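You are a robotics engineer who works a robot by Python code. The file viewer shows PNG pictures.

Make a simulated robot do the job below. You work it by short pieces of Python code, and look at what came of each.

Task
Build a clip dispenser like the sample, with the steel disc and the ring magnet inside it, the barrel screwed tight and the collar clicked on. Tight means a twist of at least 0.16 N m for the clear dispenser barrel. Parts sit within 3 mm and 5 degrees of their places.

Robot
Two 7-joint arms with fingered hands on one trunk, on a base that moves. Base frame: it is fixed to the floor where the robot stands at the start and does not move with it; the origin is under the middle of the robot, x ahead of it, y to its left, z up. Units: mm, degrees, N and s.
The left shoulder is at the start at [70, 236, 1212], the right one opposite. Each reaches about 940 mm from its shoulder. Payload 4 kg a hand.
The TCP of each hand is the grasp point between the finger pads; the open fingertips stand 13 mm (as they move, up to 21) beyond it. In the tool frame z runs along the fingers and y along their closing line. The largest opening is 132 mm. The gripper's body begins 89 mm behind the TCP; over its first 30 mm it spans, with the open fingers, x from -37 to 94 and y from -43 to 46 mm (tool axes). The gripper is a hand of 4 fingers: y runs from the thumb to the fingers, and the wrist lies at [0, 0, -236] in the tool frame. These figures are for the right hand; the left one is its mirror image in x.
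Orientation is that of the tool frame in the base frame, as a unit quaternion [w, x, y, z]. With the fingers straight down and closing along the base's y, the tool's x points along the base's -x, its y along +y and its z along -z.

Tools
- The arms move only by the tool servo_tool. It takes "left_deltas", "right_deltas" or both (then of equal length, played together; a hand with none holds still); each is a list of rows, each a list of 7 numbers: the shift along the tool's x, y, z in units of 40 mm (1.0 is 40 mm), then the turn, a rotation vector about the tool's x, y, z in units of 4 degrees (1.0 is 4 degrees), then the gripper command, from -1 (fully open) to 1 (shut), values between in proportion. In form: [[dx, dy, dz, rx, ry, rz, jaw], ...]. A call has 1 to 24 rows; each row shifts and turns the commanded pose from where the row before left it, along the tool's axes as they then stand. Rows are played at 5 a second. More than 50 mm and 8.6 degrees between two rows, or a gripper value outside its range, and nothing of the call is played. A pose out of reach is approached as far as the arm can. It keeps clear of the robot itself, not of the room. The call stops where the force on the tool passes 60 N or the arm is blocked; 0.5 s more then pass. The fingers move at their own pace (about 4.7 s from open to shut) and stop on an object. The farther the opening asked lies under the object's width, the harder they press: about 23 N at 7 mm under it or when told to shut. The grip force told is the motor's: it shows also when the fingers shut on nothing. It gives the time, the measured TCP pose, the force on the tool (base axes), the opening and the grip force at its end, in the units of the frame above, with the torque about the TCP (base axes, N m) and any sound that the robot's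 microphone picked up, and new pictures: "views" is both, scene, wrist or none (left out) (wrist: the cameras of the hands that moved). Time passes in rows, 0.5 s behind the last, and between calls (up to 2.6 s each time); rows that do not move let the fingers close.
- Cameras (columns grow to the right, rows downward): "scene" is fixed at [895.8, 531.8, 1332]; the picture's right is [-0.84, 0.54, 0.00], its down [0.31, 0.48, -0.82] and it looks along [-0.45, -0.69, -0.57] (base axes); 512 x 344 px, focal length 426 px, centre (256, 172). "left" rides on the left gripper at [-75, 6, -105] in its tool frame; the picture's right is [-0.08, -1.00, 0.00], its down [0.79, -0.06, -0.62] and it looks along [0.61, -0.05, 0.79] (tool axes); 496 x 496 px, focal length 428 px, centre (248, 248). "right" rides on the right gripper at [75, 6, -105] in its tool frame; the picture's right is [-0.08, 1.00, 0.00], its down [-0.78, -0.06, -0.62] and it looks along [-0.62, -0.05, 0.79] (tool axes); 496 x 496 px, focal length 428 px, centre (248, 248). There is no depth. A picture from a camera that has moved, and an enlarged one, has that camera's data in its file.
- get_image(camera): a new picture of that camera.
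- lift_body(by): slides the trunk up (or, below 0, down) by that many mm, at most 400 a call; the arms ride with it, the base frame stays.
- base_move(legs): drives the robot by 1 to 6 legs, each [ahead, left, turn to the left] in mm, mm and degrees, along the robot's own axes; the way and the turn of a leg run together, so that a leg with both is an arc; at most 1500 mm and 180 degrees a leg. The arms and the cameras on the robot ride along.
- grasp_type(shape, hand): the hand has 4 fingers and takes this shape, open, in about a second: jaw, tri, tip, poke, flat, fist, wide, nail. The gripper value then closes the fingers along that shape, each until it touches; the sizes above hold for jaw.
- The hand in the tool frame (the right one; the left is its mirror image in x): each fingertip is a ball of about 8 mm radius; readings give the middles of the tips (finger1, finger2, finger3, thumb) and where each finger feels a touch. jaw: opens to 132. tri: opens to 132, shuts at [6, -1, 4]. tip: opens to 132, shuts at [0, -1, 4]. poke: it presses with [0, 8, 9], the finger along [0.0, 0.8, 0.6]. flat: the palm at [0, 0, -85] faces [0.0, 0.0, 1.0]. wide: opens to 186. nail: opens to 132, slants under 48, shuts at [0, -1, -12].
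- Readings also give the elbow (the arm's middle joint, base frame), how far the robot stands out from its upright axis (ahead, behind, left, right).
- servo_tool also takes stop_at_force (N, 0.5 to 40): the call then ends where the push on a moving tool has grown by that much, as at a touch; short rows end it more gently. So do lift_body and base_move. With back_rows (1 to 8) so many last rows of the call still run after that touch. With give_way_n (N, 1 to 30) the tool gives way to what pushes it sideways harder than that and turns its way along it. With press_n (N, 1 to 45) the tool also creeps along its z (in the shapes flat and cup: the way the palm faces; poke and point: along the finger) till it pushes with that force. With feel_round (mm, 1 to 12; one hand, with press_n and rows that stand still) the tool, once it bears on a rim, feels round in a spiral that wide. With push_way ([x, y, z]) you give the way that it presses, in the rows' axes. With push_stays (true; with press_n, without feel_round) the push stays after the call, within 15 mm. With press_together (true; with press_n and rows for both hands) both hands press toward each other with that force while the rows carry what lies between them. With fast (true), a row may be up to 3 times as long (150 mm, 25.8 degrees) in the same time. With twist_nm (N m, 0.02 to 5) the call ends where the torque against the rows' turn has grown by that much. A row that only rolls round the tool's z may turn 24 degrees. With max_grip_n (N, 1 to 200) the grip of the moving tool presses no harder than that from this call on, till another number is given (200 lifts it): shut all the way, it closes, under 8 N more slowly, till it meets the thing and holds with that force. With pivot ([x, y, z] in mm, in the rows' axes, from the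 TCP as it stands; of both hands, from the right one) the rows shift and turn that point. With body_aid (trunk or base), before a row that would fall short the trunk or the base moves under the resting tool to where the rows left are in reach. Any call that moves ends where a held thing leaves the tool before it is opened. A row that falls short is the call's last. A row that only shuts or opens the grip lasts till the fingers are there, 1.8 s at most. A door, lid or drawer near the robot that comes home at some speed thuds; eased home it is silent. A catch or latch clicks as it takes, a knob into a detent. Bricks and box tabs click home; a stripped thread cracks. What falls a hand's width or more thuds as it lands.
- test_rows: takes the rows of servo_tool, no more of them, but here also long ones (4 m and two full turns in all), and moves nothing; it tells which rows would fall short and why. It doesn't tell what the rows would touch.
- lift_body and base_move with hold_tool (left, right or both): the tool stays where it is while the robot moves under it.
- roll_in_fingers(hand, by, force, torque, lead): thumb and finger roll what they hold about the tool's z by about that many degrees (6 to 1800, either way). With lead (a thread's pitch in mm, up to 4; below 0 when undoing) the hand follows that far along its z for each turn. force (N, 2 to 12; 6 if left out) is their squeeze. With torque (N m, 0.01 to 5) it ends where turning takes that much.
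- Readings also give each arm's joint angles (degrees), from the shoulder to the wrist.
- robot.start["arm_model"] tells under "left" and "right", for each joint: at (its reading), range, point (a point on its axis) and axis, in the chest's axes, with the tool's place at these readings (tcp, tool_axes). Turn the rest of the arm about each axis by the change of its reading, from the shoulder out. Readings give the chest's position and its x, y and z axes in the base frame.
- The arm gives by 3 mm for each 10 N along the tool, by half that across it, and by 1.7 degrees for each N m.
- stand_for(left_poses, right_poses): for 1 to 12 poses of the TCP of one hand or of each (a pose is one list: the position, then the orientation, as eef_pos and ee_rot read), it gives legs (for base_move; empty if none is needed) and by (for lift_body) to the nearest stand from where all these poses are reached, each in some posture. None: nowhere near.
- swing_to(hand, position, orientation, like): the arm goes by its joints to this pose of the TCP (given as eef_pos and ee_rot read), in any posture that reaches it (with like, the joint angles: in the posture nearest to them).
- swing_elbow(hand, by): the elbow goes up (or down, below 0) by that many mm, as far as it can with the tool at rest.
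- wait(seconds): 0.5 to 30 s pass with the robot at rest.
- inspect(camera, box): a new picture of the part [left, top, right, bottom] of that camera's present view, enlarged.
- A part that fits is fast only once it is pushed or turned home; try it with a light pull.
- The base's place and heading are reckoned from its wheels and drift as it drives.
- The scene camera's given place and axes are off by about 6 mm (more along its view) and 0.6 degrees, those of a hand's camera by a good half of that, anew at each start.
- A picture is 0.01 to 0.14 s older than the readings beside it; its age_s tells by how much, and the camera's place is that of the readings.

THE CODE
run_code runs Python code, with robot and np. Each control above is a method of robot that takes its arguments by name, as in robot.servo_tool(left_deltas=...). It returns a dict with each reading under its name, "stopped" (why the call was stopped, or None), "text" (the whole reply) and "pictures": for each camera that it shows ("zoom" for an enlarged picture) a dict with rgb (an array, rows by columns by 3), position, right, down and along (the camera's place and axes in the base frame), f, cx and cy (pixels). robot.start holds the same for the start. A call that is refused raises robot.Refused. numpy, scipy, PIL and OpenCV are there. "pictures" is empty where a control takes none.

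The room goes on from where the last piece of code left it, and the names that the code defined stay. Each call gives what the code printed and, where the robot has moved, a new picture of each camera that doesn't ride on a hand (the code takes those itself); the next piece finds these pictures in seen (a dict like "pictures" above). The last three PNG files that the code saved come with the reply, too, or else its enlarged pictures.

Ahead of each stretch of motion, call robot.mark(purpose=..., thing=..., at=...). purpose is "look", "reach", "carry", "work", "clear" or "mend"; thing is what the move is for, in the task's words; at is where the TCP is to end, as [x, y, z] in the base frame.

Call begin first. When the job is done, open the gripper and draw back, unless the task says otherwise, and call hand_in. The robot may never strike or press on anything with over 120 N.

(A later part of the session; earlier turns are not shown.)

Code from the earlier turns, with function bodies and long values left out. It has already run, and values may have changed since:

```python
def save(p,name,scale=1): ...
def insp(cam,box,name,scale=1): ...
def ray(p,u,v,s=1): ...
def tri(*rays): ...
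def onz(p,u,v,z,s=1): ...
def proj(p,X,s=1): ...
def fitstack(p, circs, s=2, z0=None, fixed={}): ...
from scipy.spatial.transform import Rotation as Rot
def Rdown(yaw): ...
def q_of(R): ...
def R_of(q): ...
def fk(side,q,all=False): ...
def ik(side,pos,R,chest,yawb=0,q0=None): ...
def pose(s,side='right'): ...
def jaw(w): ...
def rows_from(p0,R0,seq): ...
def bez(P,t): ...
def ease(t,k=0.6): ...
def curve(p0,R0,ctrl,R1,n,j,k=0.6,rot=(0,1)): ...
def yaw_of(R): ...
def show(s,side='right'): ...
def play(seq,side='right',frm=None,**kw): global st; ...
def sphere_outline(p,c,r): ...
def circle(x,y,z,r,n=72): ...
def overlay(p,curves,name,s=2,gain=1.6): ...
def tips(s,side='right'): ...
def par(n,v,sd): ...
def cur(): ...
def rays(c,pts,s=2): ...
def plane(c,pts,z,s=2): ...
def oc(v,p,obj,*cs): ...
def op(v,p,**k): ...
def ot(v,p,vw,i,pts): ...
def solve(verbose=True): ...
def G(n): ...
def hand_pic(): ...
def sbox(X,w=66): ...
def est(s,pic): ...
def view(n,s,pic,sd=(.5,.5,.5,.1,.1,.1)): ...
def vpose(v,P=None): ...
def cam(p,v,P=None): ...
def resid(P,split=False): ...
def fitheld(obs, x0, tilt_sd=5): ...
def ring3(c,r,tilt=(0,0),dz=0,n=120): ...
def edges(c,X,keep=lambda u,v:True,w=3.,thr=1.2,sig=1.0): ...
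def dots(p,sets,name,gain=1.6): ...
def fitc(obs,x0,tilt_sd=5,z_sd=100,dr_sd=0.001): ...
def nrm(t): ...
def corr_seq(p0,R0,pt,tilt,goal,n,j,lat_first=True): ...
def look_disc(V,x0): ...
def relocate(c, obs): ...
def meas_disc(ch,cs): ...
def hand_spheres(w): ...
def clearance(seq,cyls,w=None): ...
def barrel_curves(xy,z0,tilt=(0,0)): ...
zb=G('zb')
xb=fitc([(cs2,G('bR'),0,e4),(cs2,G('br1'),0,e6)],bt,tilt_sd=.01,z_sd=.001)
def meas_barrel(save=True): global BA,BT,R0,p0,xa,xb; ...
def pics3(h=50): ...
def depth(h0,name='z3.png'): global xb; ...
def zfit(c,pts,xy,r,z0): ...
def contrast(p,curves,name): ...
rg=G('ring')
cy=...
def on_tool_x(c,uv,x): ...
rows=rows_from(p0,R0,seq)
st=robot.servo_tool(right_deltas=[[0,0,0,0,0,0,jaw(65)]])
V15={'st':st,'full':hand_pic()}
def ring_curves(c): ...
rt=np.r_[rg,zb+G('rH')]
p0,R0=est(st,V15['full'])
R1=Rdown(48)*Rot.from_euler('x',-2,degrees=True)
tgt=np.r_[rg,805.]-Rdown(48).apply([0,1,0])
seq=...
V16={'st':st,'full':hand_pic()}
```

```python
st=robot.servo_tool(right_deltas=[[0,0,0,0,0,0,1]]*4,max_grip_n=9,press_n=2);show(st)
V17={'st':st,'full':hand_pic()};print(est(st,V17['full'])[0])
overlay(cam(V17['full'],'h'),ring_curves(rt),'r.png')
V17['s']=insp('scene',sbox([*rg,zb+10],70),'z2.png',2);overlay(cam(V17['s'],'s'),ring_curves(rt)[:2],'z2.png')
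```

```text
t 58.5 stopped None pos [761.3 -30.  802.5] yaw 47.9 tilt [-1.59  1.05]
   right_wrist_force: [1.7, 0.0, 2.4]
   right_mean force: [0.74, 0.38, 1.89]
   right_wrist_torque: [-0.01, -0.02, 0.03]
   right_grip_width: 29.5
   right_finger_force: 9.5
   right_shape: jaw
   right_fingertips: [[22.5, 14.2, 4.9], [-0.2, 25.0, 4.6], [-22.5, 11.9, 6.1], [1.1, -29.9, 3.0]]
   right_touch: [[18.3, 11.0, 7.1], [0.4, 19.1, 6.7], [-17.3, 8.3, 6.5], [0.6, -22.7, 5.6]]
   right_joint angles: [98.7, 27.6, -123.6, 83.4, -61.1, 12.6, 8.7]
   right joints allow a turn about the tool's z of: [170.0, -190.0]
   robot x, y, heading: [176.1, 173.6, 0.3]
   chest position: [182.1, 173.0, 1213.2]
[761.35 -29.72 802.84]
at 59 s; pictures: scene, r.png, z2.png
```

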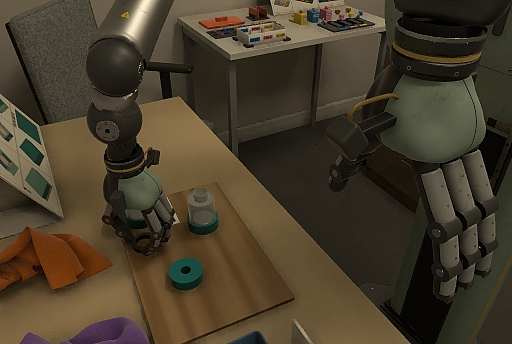

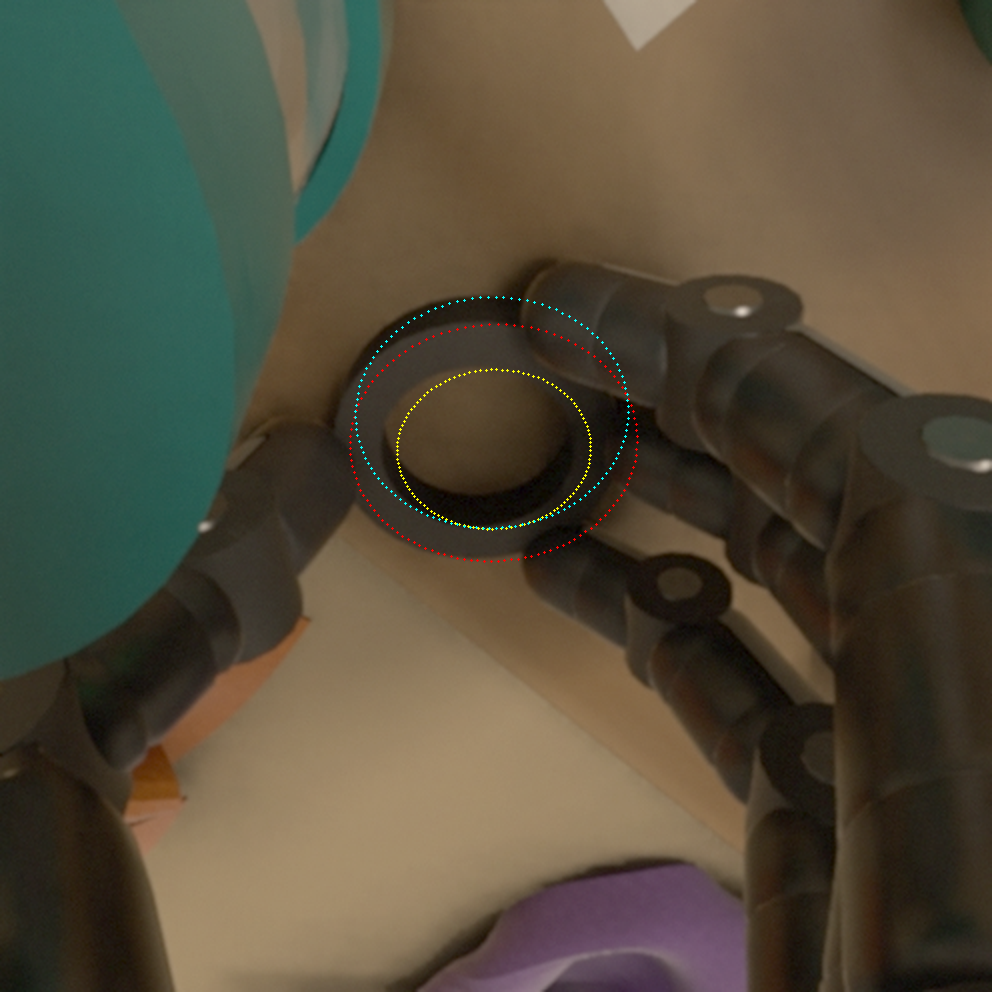

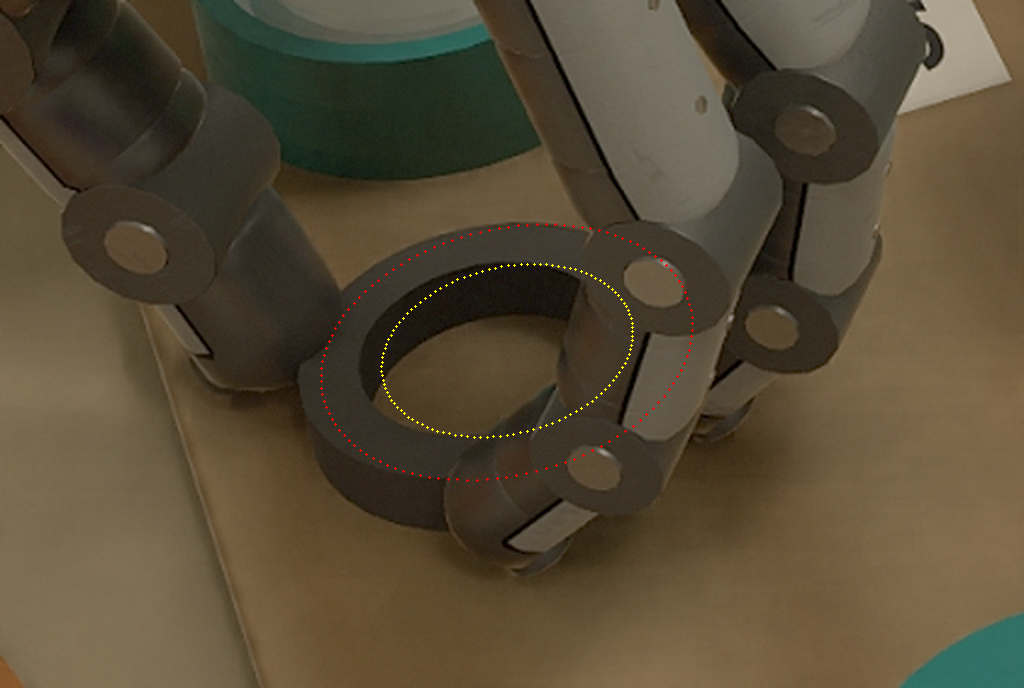

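```python
p0,R0=est(st,V17['full'])
robot.mark(purpose='carry',thing='ring magnet',at=[float(xb[0]),float(xb[1]),867])
play([(p0+[0,0,z],R0,1) for z in (4,11,19)],frm=(p0,R0));show(st)
V18={'st':st,'full':hand_pic()};print(est(st,V18['full'])[0])
V18['h']=insp('right',[150,120,350,320],'z1.png',2);overlay(V18['h'],[],'z1.png',gain=2)
V18['s']=insp('scene',sbox([*rg,zb+25],70),'z2.png',2);overlay(cam(V18['s'],'s'),[],'z2.png')
```

```text
t 59.6 stopped None pos [761.4 -29.9 821.5] yaw 47.9 tilt [-1.59  1.05]
   right_wrist_force: [0.0, 0.5, 0.1]
   right_wrist_torque: [-0.01, 0.03, 0.01]
   right_grip_width: 26.3
   right_finger_force: 6.4
   right_shape: jaw
   right_fingertips: [[22.8, 13.4, 5.1], [0.4, 21.7, 4.2], [-23.4, 8.9, 6.1], [0.3, -27.7, 2.9]]
   right_touch: [[18.6, 11.9, 12.6], -, [-18.5, 7.4, 15.1], [-0.9, -20.2, 5.5]]
   right_joint angles: [100.6, 28.4, -122.8, 84.9, -62.9, 13.4, 8.9]
   right joints allow a turn about the tool's z of: [170.0, -190.0]
   robot x, y, heading: [176.1, 173.6, 0.3]
   chest position: [182.0, 173.0, 1213.2]
[761.27 -30.06 821.4 ]
at 60 s; pictures: scene, z1.png, z2.png
```

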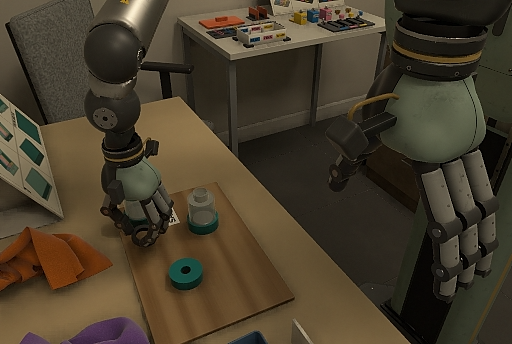

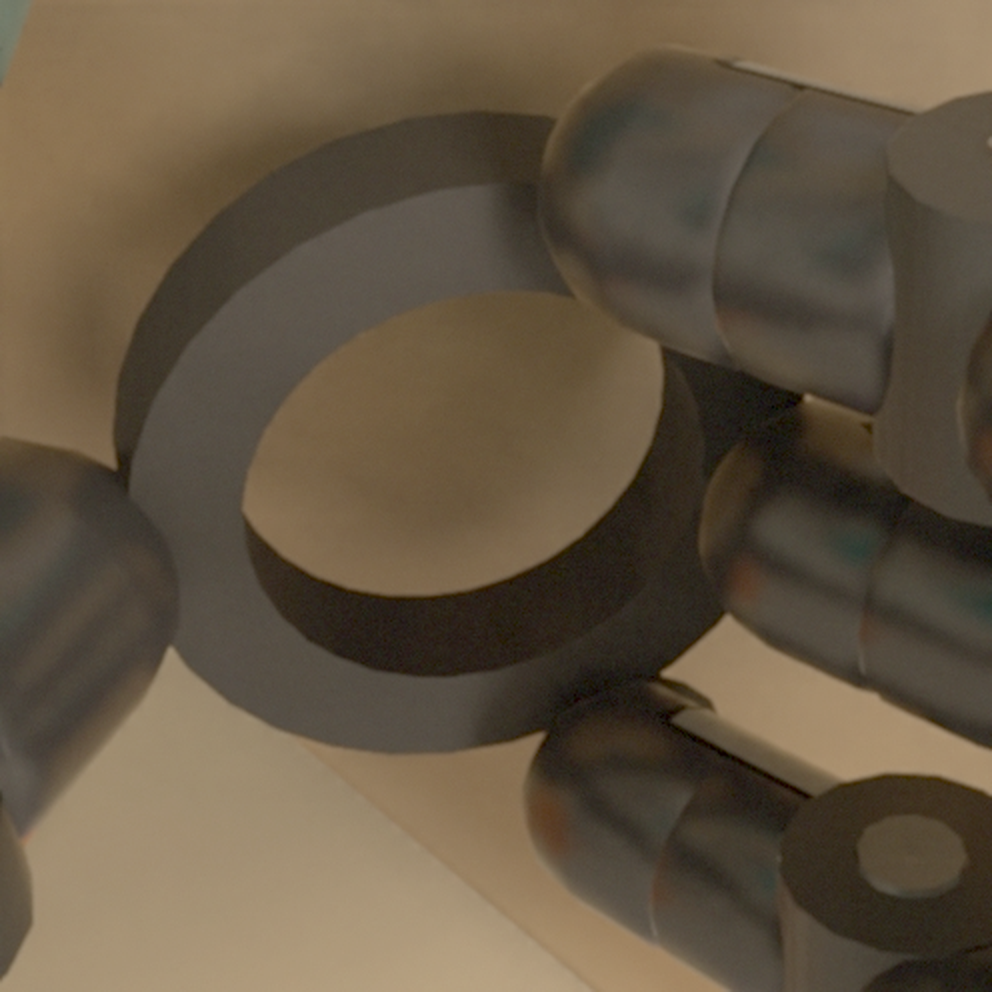

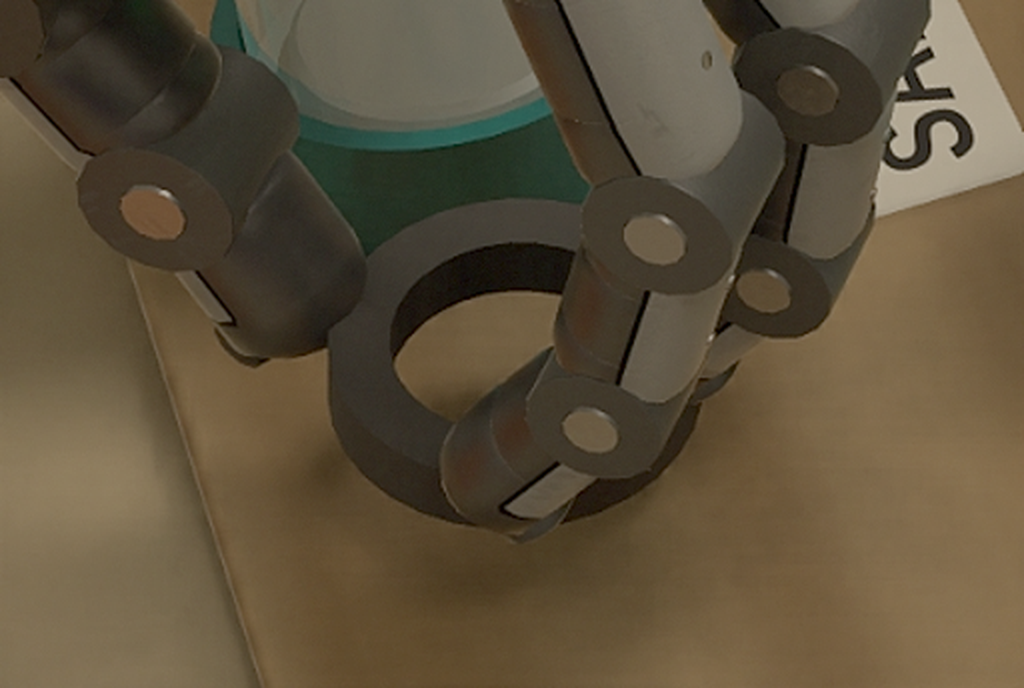

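```python
p0,R0=est(st,V18['full'])
robot.mark(purpose='mend',thing='ring magnet',at=[761,-30,803])
play([(p0-[0,0,z],R0,1) for z in (4,8,11,13,14.5)],frm=(p0,R0),stop_at_force=4);show(st)
st=robot.servo_tool(right_deltas=[[0,0,0,0,0,0,jaw(53)]]);show(st)
V19={'st':st,'full':hand_pic()};print(est(st,V19['full'])[0])
V19['h']=insp('right',[150,120,350,320],'z1.png',2);overlay(cam(V19['h'],'h'),ring_curves(rt),'z1.png',gain=2)
V19['s']=insp('scene',sbox([*rg,zb+10],70),'z2.png',2);overlay(cam(V19['s'],'s'),ring_curves(rt),'z2.png')
```

```text
t 61.6 stopped stopped in row 5 (right hand): the force on the tool changed by as much as was asked; the commanded pose now lies on the row's line, as far along as the tool got pos [761.  -28.7 810. ] yaw 47.9 tilt [-1.53  1.2 ]
   right_wrist_force: [0.5, 0.2, 0.5]
   right_wrist_torque: [0.02, 0.02, 0.0]
   right_grip_width: 25.0
   right_finger_force: 9.6
   right_shape: jaw
   right_fingertips: [[22.8, 13.4, 5.1], [0.3, 19.8, 4.3], [-23.4, 8.9, 6.1], [0.3, -27.7, 2.9]]
   right_touch: [[19.6, 10.8, 13.3], -, [-19.7, 7.9, 14.7], [0.0, -21.2, 5.3]]
   right_joint angles: [99.3, 28.0, -122.9, 84.0, -62.0, 12.7, 8.7]
   right joints allow a turn about the tool's z of: [170.0, -190.0]
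   robot x, y, heading: [176.1, 173.6, 0.3]
   chest position: [181.9, 173.0, 1213.2]
   stopped in row 5 (right hand): the force on the tool changed by as much as was asked; the commanded pose now lies on the row's line, as far along as the tool got
t 63.4 stopped None pos [761.  -28.8 809.6] yaw 47.9 tilt [-1.59  1.05]
   right_wrist_force: [0.4, -0.4, -0.7]
   right_mean force: [-0.03, -0.02, 0.11]
   right_wrist_torque: [-0.01, -0.01, 0.01]
   right_grip_width: 55.5
   right_finger_force: 0.0
   right_shape: jaw
   right_fingertips: [[22.4, 34.3, 5.2], [1.0, 34.2, 5.3], [-22.9, 35.0, 6.4], [-0.5, -38.1, 4.3]]
   right_joint angles: [99.2, 28.0, -123.0, 84.0, -62.0, 12.7, 8.7]
   right joints allow a turn about the tool's z of: [170.0, -190.0]
   robot x, y, heading: [176.1, 173.6, 0.3]
   chest position: [182.0, 172.9, 1213.2]
[761.28 -29.22 809.43]
at 63 s; pictures: scene, z1.png, z2.png
```

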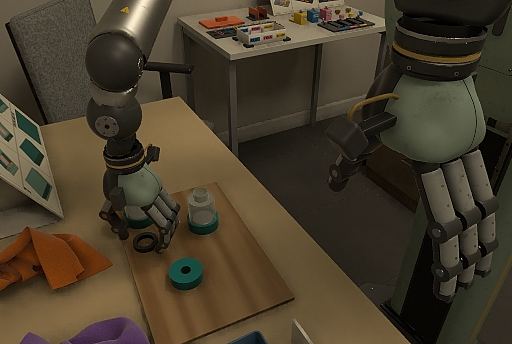

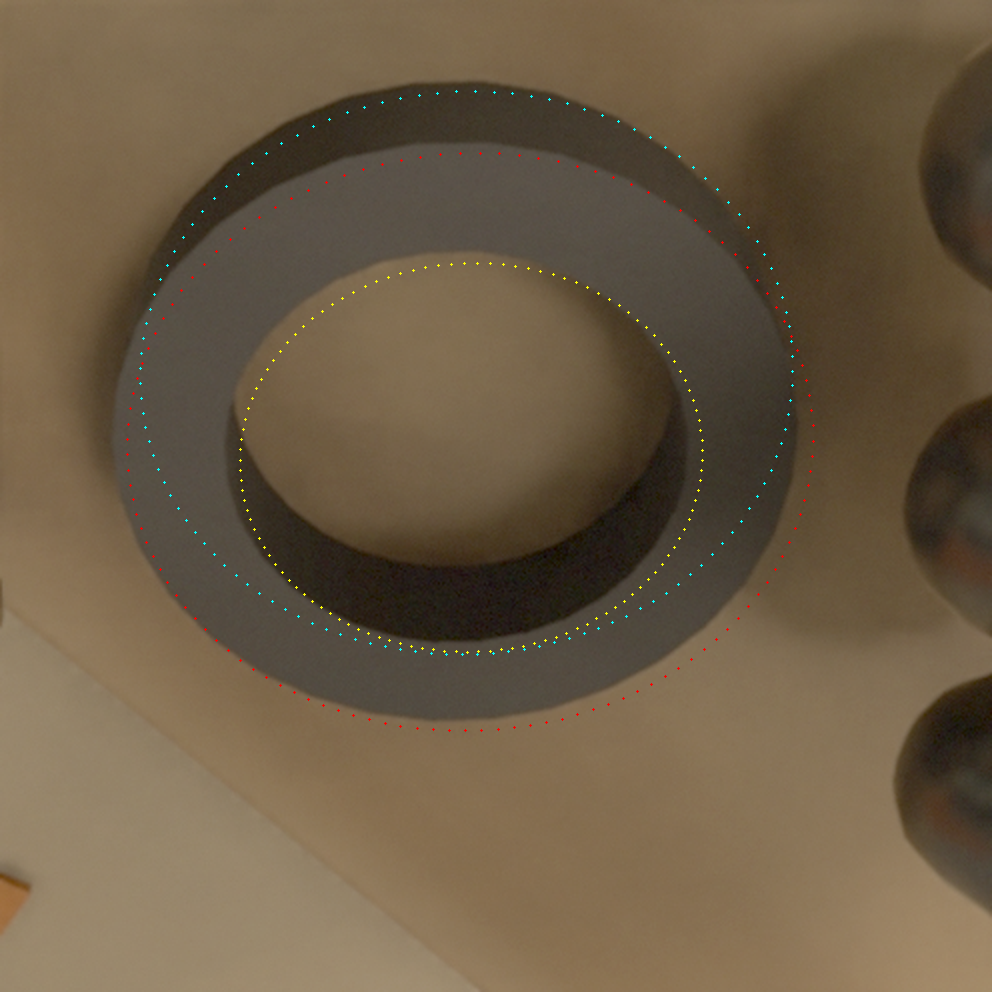

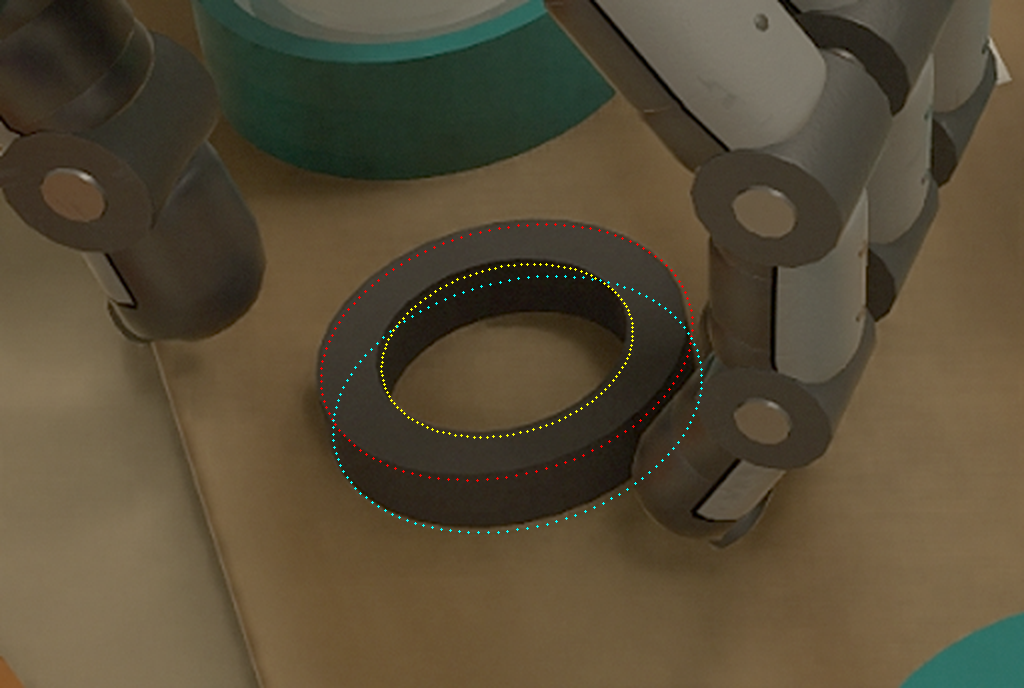

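```python
cs=cam(V19['s'],'s');ch=cam(V19['h'],'h');rR,rr_,rH=G('rR'),G('rr'),G('rH')
xr=fitc([(cs,rR,0,edges(cs,ring3(rt,rR),lambda u,v:u<620,w=5)),(cs,rr_,0,edges(cs,ring3(rt,rr_),w=5))],rt,tilt_sd=.01,z_sd=.001)
ch,t=relocate(ch,[(xr[:3],rR,edges(ch,ring3(xr[:3],rR),w=8)),(xr[:3],rr_,edges(ch,ring3(xr[:3],rr_),w=8))])
p0,R0=est(st,V19['full']);p0=p0+t
tgt=xr[:3]-R0.apply([0,-.5,6]);tgt[2]=803.3;print(p0,tgt)
play([(p0+(tgt-p0)*[.8,.8,.55],R0,jaw(49)),(tgt,R0,jaw(49))],frm=(p0,R0))
st=robot.servo_tool(right_deltas=[[0,0,0,0,0,0,jaw(49)]]+[[0,0,0,0,0,0,jaw(33)]]*4,max_grip_n=9,press_n=3);show(st)
V20={'st':st,'full':hand_pic()};print(est(st,V20['full'])[0])
V20['h']=insp('right',[150,120,350,320],'z1.png',2);overlay(cam(V20['h'],'h'),ring_curves(xr[:3])[1:2],'z1.png',gain=2)
V20['s']=insp('scene',sbox([*rg,zb+10],70),'z2.png',2);overlay(cam(V20['s'],'s'),ring_curves(xr[:3])[1:2],'z2.png')
```

```text
fit [760.48 -31.05 797.54   0.     0.     0.  ] median res 0.03 209
cam shift [-0.16 -0.45  0.62] res 0.03
[761.12 -29.67 810.05] [760.28 -30.84 803.3 ]
t 66.8 stopped None pos [758.9 -32.1 803.1] yaw 47.9 tilt [-1.53  1.2 ]
   right_wrist_force: [0.4, -0.4, 3.1]
   right_mean force: [0.57, -0.52, 2.09]
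   right_wrist_torque: [0.03, 0.0, 0.06]
   right_grip_width: 34.7
   right_finger_force: 5.6
   right_shape: jaw
   right_fingertips: [[23.2, 20.8, 4.0], [-0.1, 27.9, 5.9], [-22.8, 19.2, 4.4], [0.1, -27.7, 2.8]]
   right_touch: [-, [0.3, 22.2, 7.5], -, [0.8, -21.5, 7.2]]
   right_joint angles: [98.4, 28.1, -123.1, 83.7, -61.5, 12.2, 8.4]
   right joints allow a turn about the tool's z of: [170.0, -190.0]
   robot x, y, heading: [176.1, 173.6, 0.3]
   chest position: [181.7, 173.0, 1213.3]
[760.13 -30.89 802.52]
at 67 s; pictures: scene, z1.png, z2.png
```

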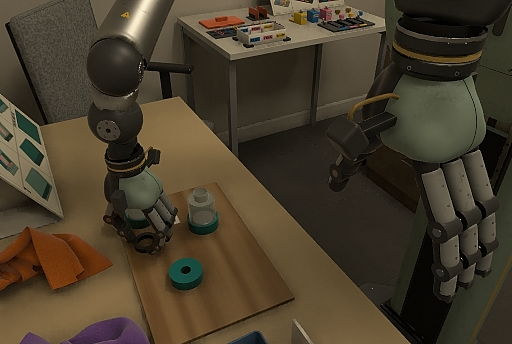

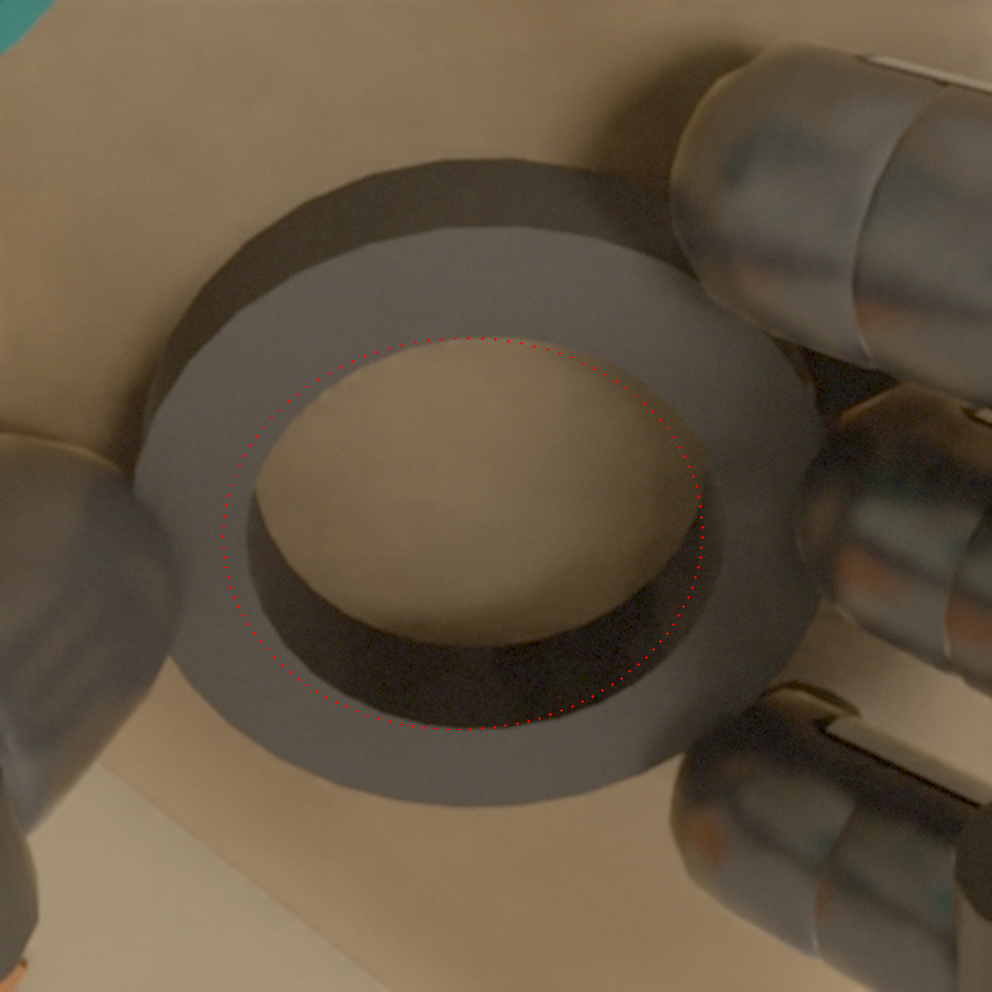

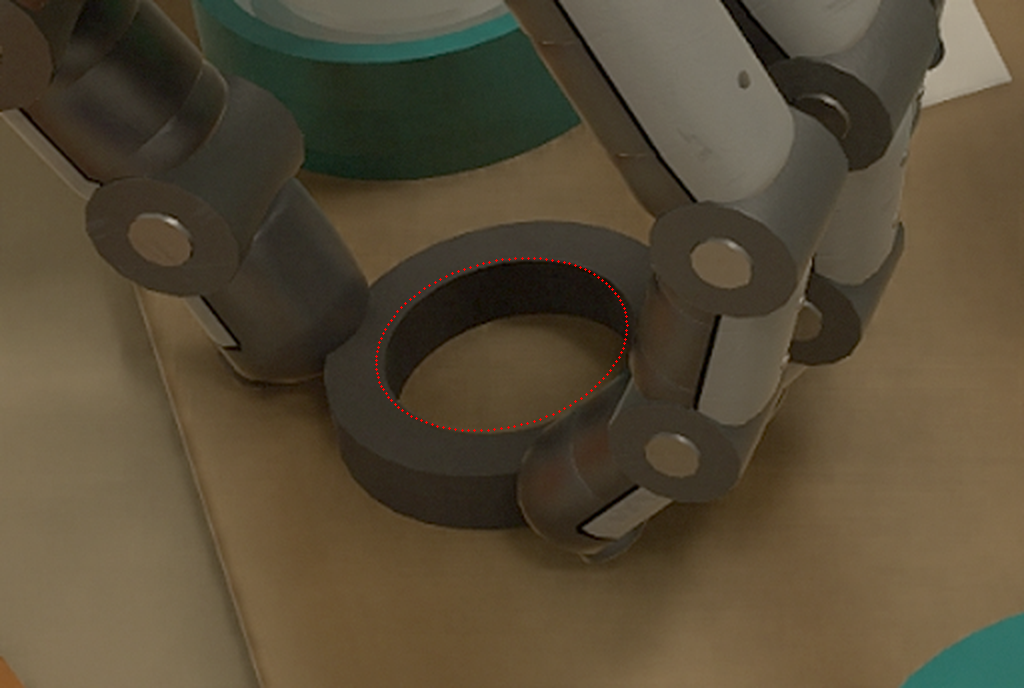

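```python
p0,R0=est(st,V20['full']);JR=jaw(33)
robot.mark(purpose='carry',thing='ring magnet',at=[float(xb[0]),float(xb[1]),867])
play([(p0+[0,0,z],R0,JR) for z in (4,11,19)],frm=(p0,R0));show(st)
V21={'st':st,'full':hand_pic()};print(est(st,V21['full'])[0])
V21['h']=insp('right',[150,120,350,320],'z1.png',2);overlay(V21['h'],[],'z1.png',gain=2)
V21['s']=insp('scene',sbox([*rg,zb+25],70),'z2.png',2);overlay(cam(V21['s'],'s'),[],'z2.png')
```

```text
t 68.0 stopped stopped in row 3 (right hand): the held thing left the tool; the commanded pose is now the measured one pos [759.6 -30.4 820.6] yaw 47.9 tilt [-1.59  1.05]
   right_wrist_force: [0.2, 0.8, -0.2]
   right_wrist_torque: [0.02, 0.02, 0.0]
   right_grip_width: 32.5
   right_finger_force: 0.0
   right_shape: jaw
   right_fingertips: [[23.2, 23.7, 5.5], [-0.3, 24.3, 5.4], [-22.6, 23.6, 4.9], [-0.3, -25.4, 2.9]]
   right_joint angles: [100.2, 28.6, -122.3, 84.7, -63.2, 13.0, 8.7]
   right joints allow a turn about the tool's z of: [170.0, -190.0]
   robot x, y, heading: [176.1, 173.6, 0.3]
   chest position: [182.1, 172.9, 1213.2]
   stopped in row 3 (right hand): the held thing left the tool; the commanded pose is now the measured one
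[760.46 -30.44 820.13]
at 68 s; pictures: scene, z1.png, z2.png
```

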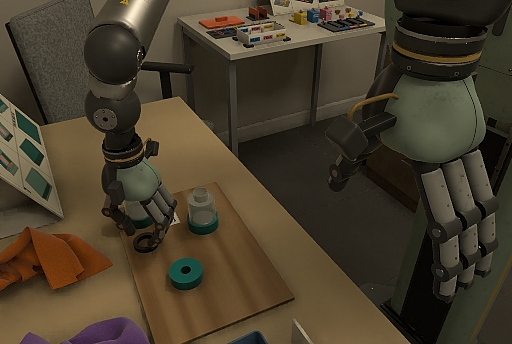

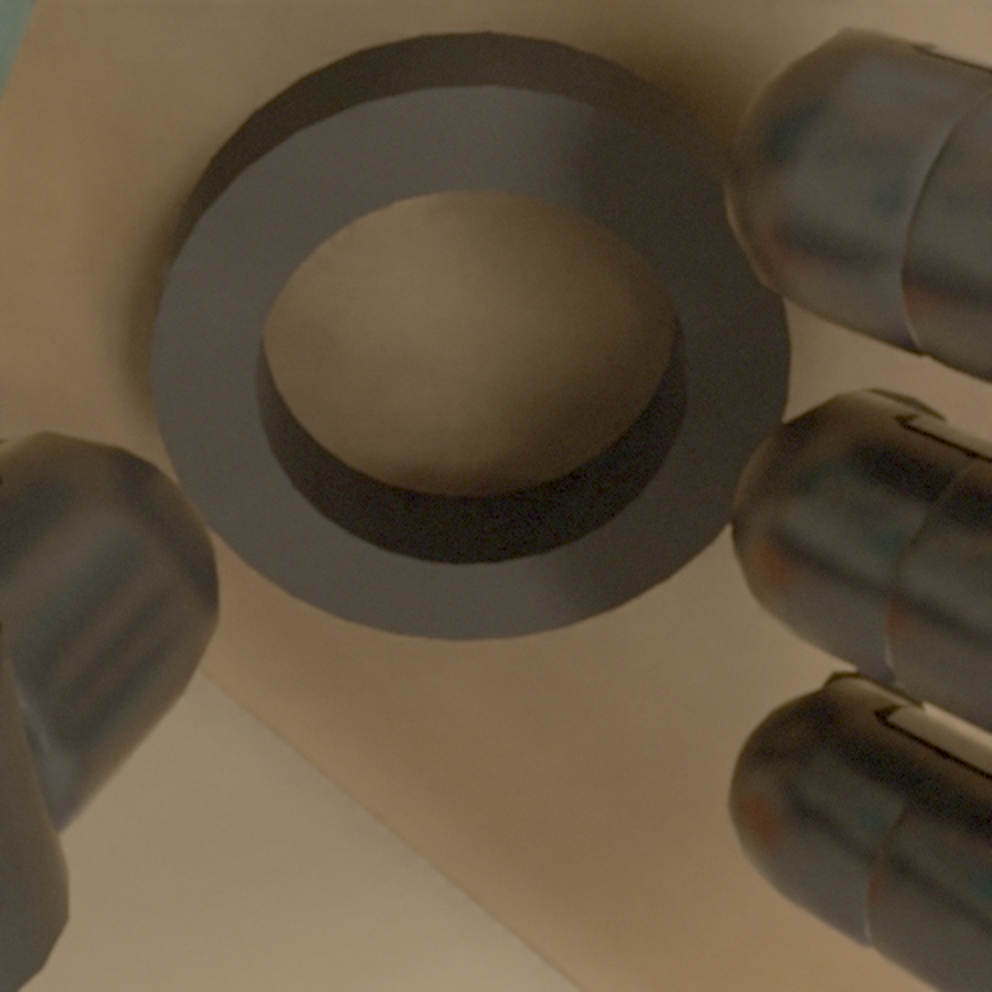

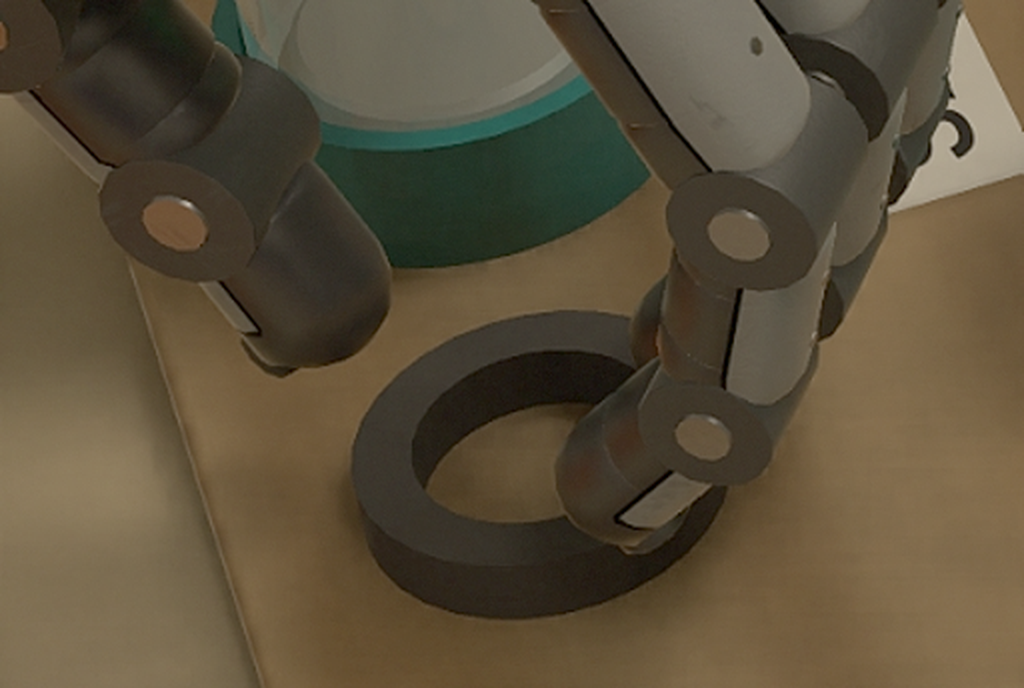

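```python
p0,R0=est(st,V21['full'])
robot.mark(purpose='mend',thing='ring magnet',at=[760,-30,790])
play(curve(p0,R0,[p0+[0,0,12]],Rdown(43),3,jaw(50)),frm=(p0,R0))
st=robot.grasp_type(shape='nail',hand='right');show(st)
V22={'st':st,'full':hand_pic()};print(est(st,V22['full'])[0]);overlay(V22['full'],[],'r.png')
V22['s']=insp('scene',sbox([*rg,zb+50],170),'z2.png',2);overlay(cam(V22['s'],'s'),[],'z2.png')
```

```text
t 69.8 stopped None pos [760.1 -31.  833.8] yaw 43.1 tilt [0.47 0.06]
   right_wrist_force: [-0.4, 0.2, -0.2]
   right_wrist_torque: [-0.04, 0.03, -0.01]
   right_grip_width: 132.0
   right_finger_force: 0.1
   right_shape: nail
   right_fingertips: [[23.1, 99.1, -9.2], [0.2, 73.0, 5.7], [-23.0, 97.0, -7.5], [0.6, -72.3, 4.7]]
   right_joint angles: [101.3, 29.4, -120.9, 87.4, -64.8, 10.4, 15.0]
   robot x, y, heading: [176.1, 173.6, 0.3]
   chest position: [182.0, 172.9, 1213.2]
[760.81 -30.67 833.51]
at 70 s; pictures: scene, r.png, z2.png
```

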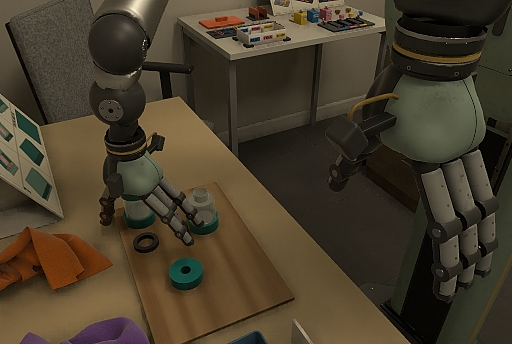

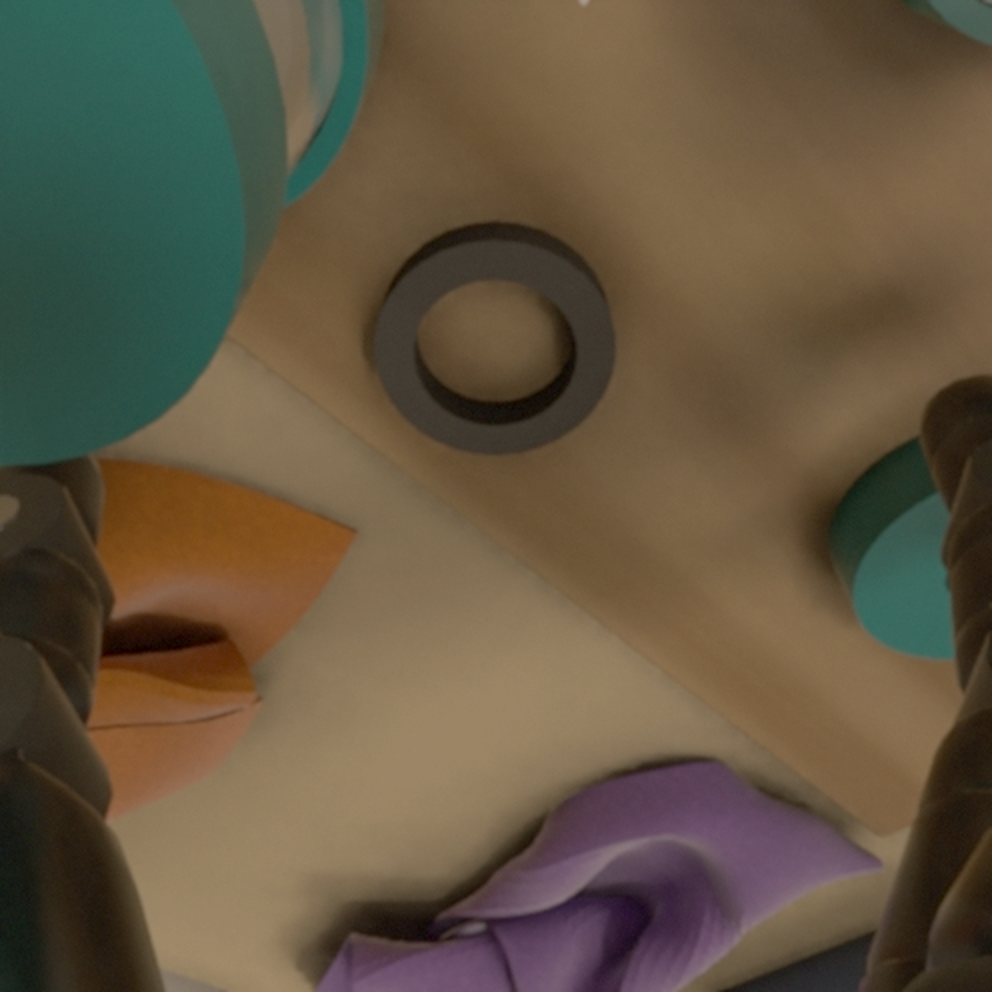

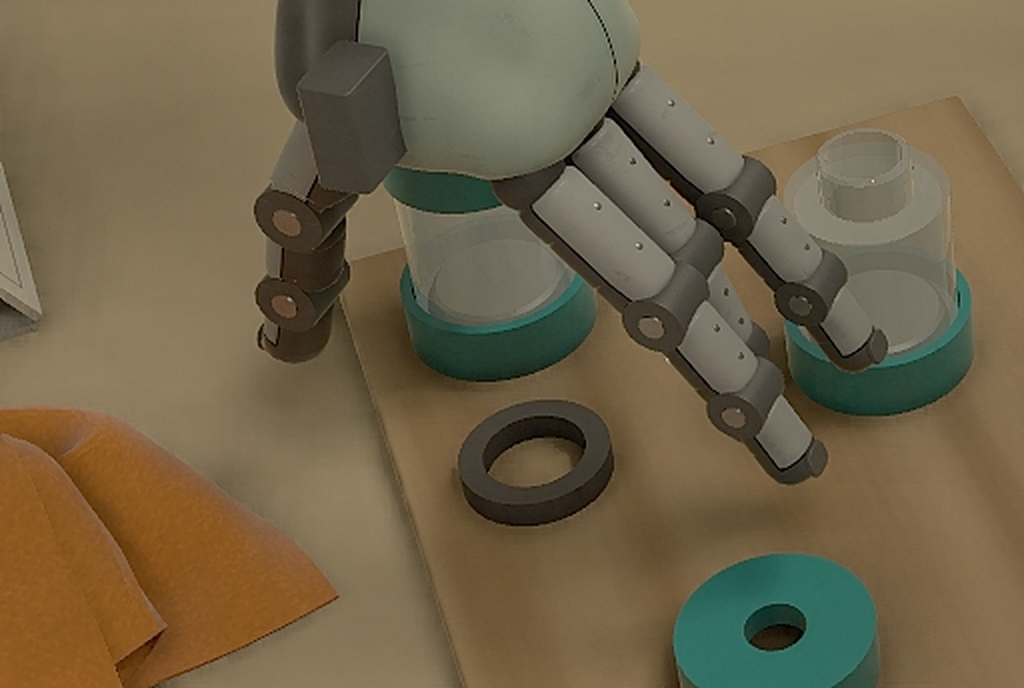

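```python
p=insp('scene',sbox([*rg,zb+10],70),'z2.png',2);cs=cam(p,'s')
for w in (7,3): xr=fitc([(cs,rR,0,edges(cs,ring3(xr[:3],rR),w=w)),(cs,rr_,0,edges(cs,ring3(xr[:3],rr_),w=w))],xr,tilt_sd=.01,z_sd=.001)
p0,R0=est(st,V22['full']);R1=Rdown(49);tgt=np.r_[xr[:2],814]+R1.apply([0,.7,0])
play(curve(p0,R0,[tgt],R1,14,jaw(50),k=0),frm=(p0,R0));show(st)
V23={'st':st,'full':hand_pic()};print(tgt,est(st,V23['full'])[0]);overlay(cam(V23['full'],'h'),ring_curves(xr[:3]),'r.png')
V23['s']=insp('scene',sbox([*(rg+[-30,25]),zb+30],150),'z2.png',2);overlay(cam(V23['s'],'s'),[],'z2.png')
```

```text
fit [760.12 -30.1  797.54   0.     0.     0.  ] median res 0.03 243
fit [760.12 -30.1  797.54   0.     0.     0.  ] median res 0.03 242
t 73.1 stopped None pos [758.9 -29.9 814.1] yaw 48.9 tilt [-0.42 -0.19]
   right_wrist_force: [-0.4, -0.1, 0.6]
   right_wrist_torque: [0.02, -0.01, 0.01]
   right_grip_width: 50.1
   right_finger_force: 0.1
   right_shape: nail
   right_fingertips: [[23.0, 100.9, -10.9], [-0.2, 33.5, -9.9], [-23.3, 96.1, -6.3], [-0.2, -33.9, -11.4]]
   right_joint angles: [99.5, 28.2, -122.3, 85.5, -63.1, 10.5, 8.8]
   right joints allow a turn about the tool's z of: [170.0, -190.0]
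   robot x, y, heading: [176.1, 173.6, 0.3]
   chest position: [182.0, 173.0, 1213.2]
[759.59 -29.64 814.  ] [759.51 -29.85 813.75]
at 73 s; pictures: scene, r.png, z2.png
```

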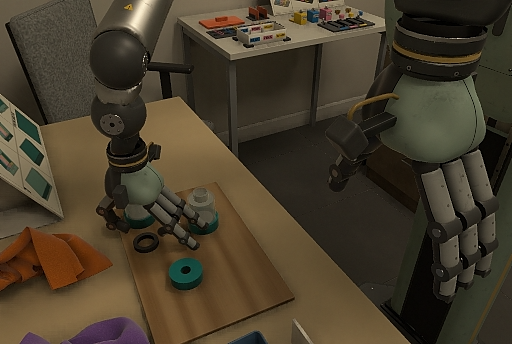

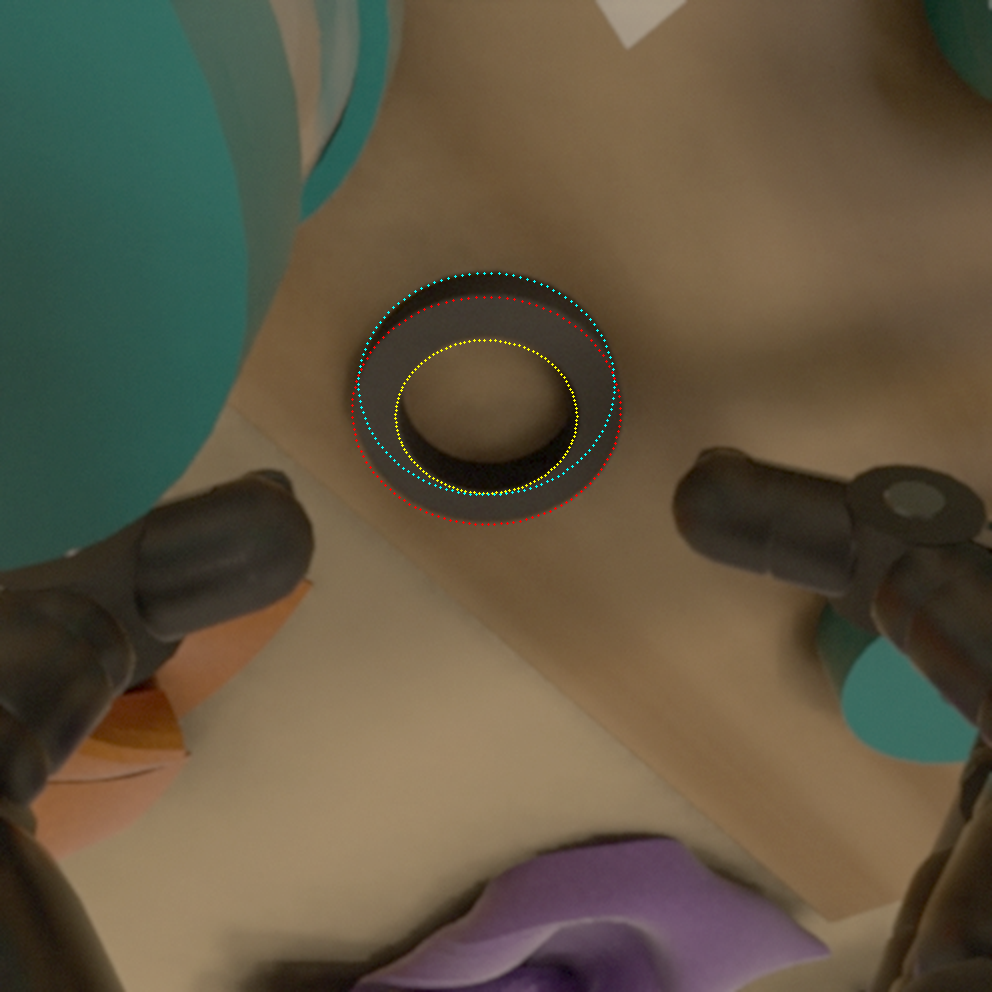

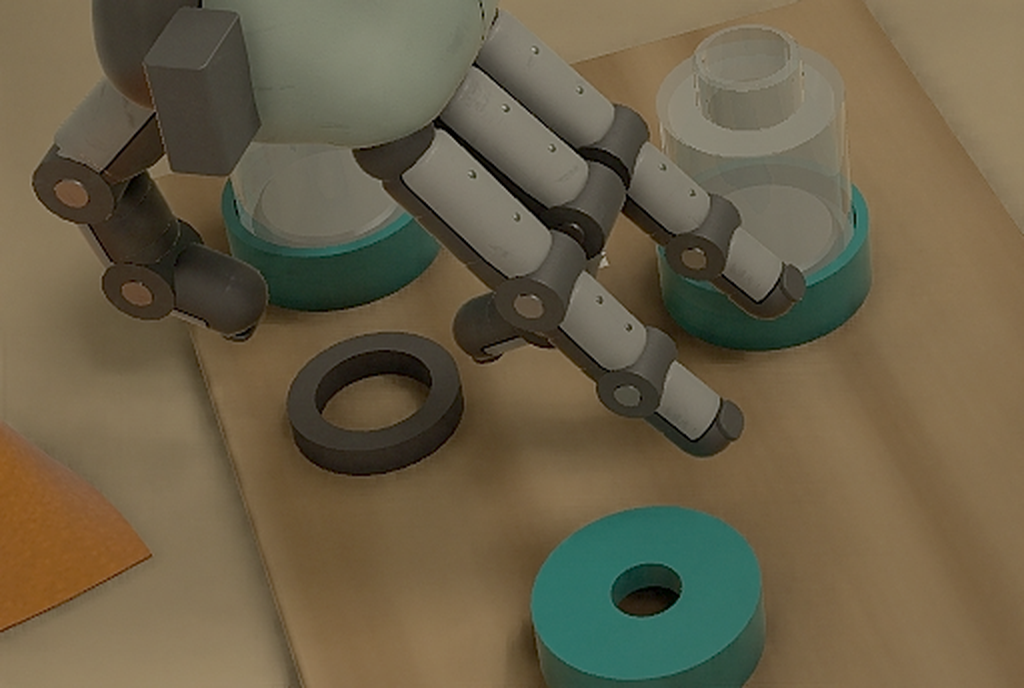

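```python
p0,R0=est(st,V23['full']);R1=Rdown(49)*Rot.from_euler('x',-1.7,degrees=True)
tgt=xr[:3]-R1.apply([0,-.3,-8]);tgt[2]=794
seq=[(p0+(tgt-p0)*[min(1,t*1.5),min(1,t*1.5),t],R0*Rot.from_rotvec((R0.inv()*R1).as_rotvec()*min(1,t*1.5)),jaw(50)) for t in (.25,.5,.75,1)]+[(tgt-[0,0,1.2*i],R1,jaw(50)) for i in range(1,9)]
play(seq,frm=(p0,R0),stop_at_force=2.5);show(st)
V24={'st':st,'full':hand_pic()};print(tgt,est(st,V24['full'])[0]);overlay(cam(V24['full'],'h'),ring_curves(xr[:3]),'r.png')
V24['s']=insp('scene',sbox([*(rg+[-30,25]),zb+30],150),'z2.png',2);overlay(cam(V24['s'],'s'),[],'z2.png')
p=insp('scene',sbox([*rg,zb+10],70),'z3.png',2);overlay(p,[],'z3.png')
```

```text
t 76.1 stopped stopped in row 12 (right hand): the force on the tool changed by as much as was asked; the commanded pose now lies on the row's line, as far along as the tool got pos [759.3 -28.9 787.3] yaw 48.8 tilt [-0.89  0.85]
   right_wrist_force: [-0.2, -0.8, 0.1]
   right_wrist_torque: [0.0, 0.03, -0.05]
   right_grip_width: 50.0
   right_finger_force: 0.1
   right_shape: nail
   right_fingertips: [[23.0, 100.9, -10.9], [-0.2, 33.5, -9.9], [-22.3, 101.0, -11.4], [-0.2, -33.9, -11.4]]
   right_touch: [-, -, -, [-0.3, -28.6, -0.9]]
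   right_joint angles: [96.4, 27.7, -122.6, 82.9, -60.9, 10.3, 7.3]
   right joints allow a turn about the tool's z of: [170.0, -190.0]
   robot x, y, heading: [176.1, 173.6, 0.3]
   chest position: [182.0, 173.0, 1213.2]
   stopped in row 12 (right hand): the force on the tool changed by as much as was asked; the commanded pose now lies on the row's line, as far along as the tool got
[759.71 -29.74 794.  ] [760.39 -29.02 787.16]
at 76 s; pictures: scene, r.png, z2.png, z3.png
```

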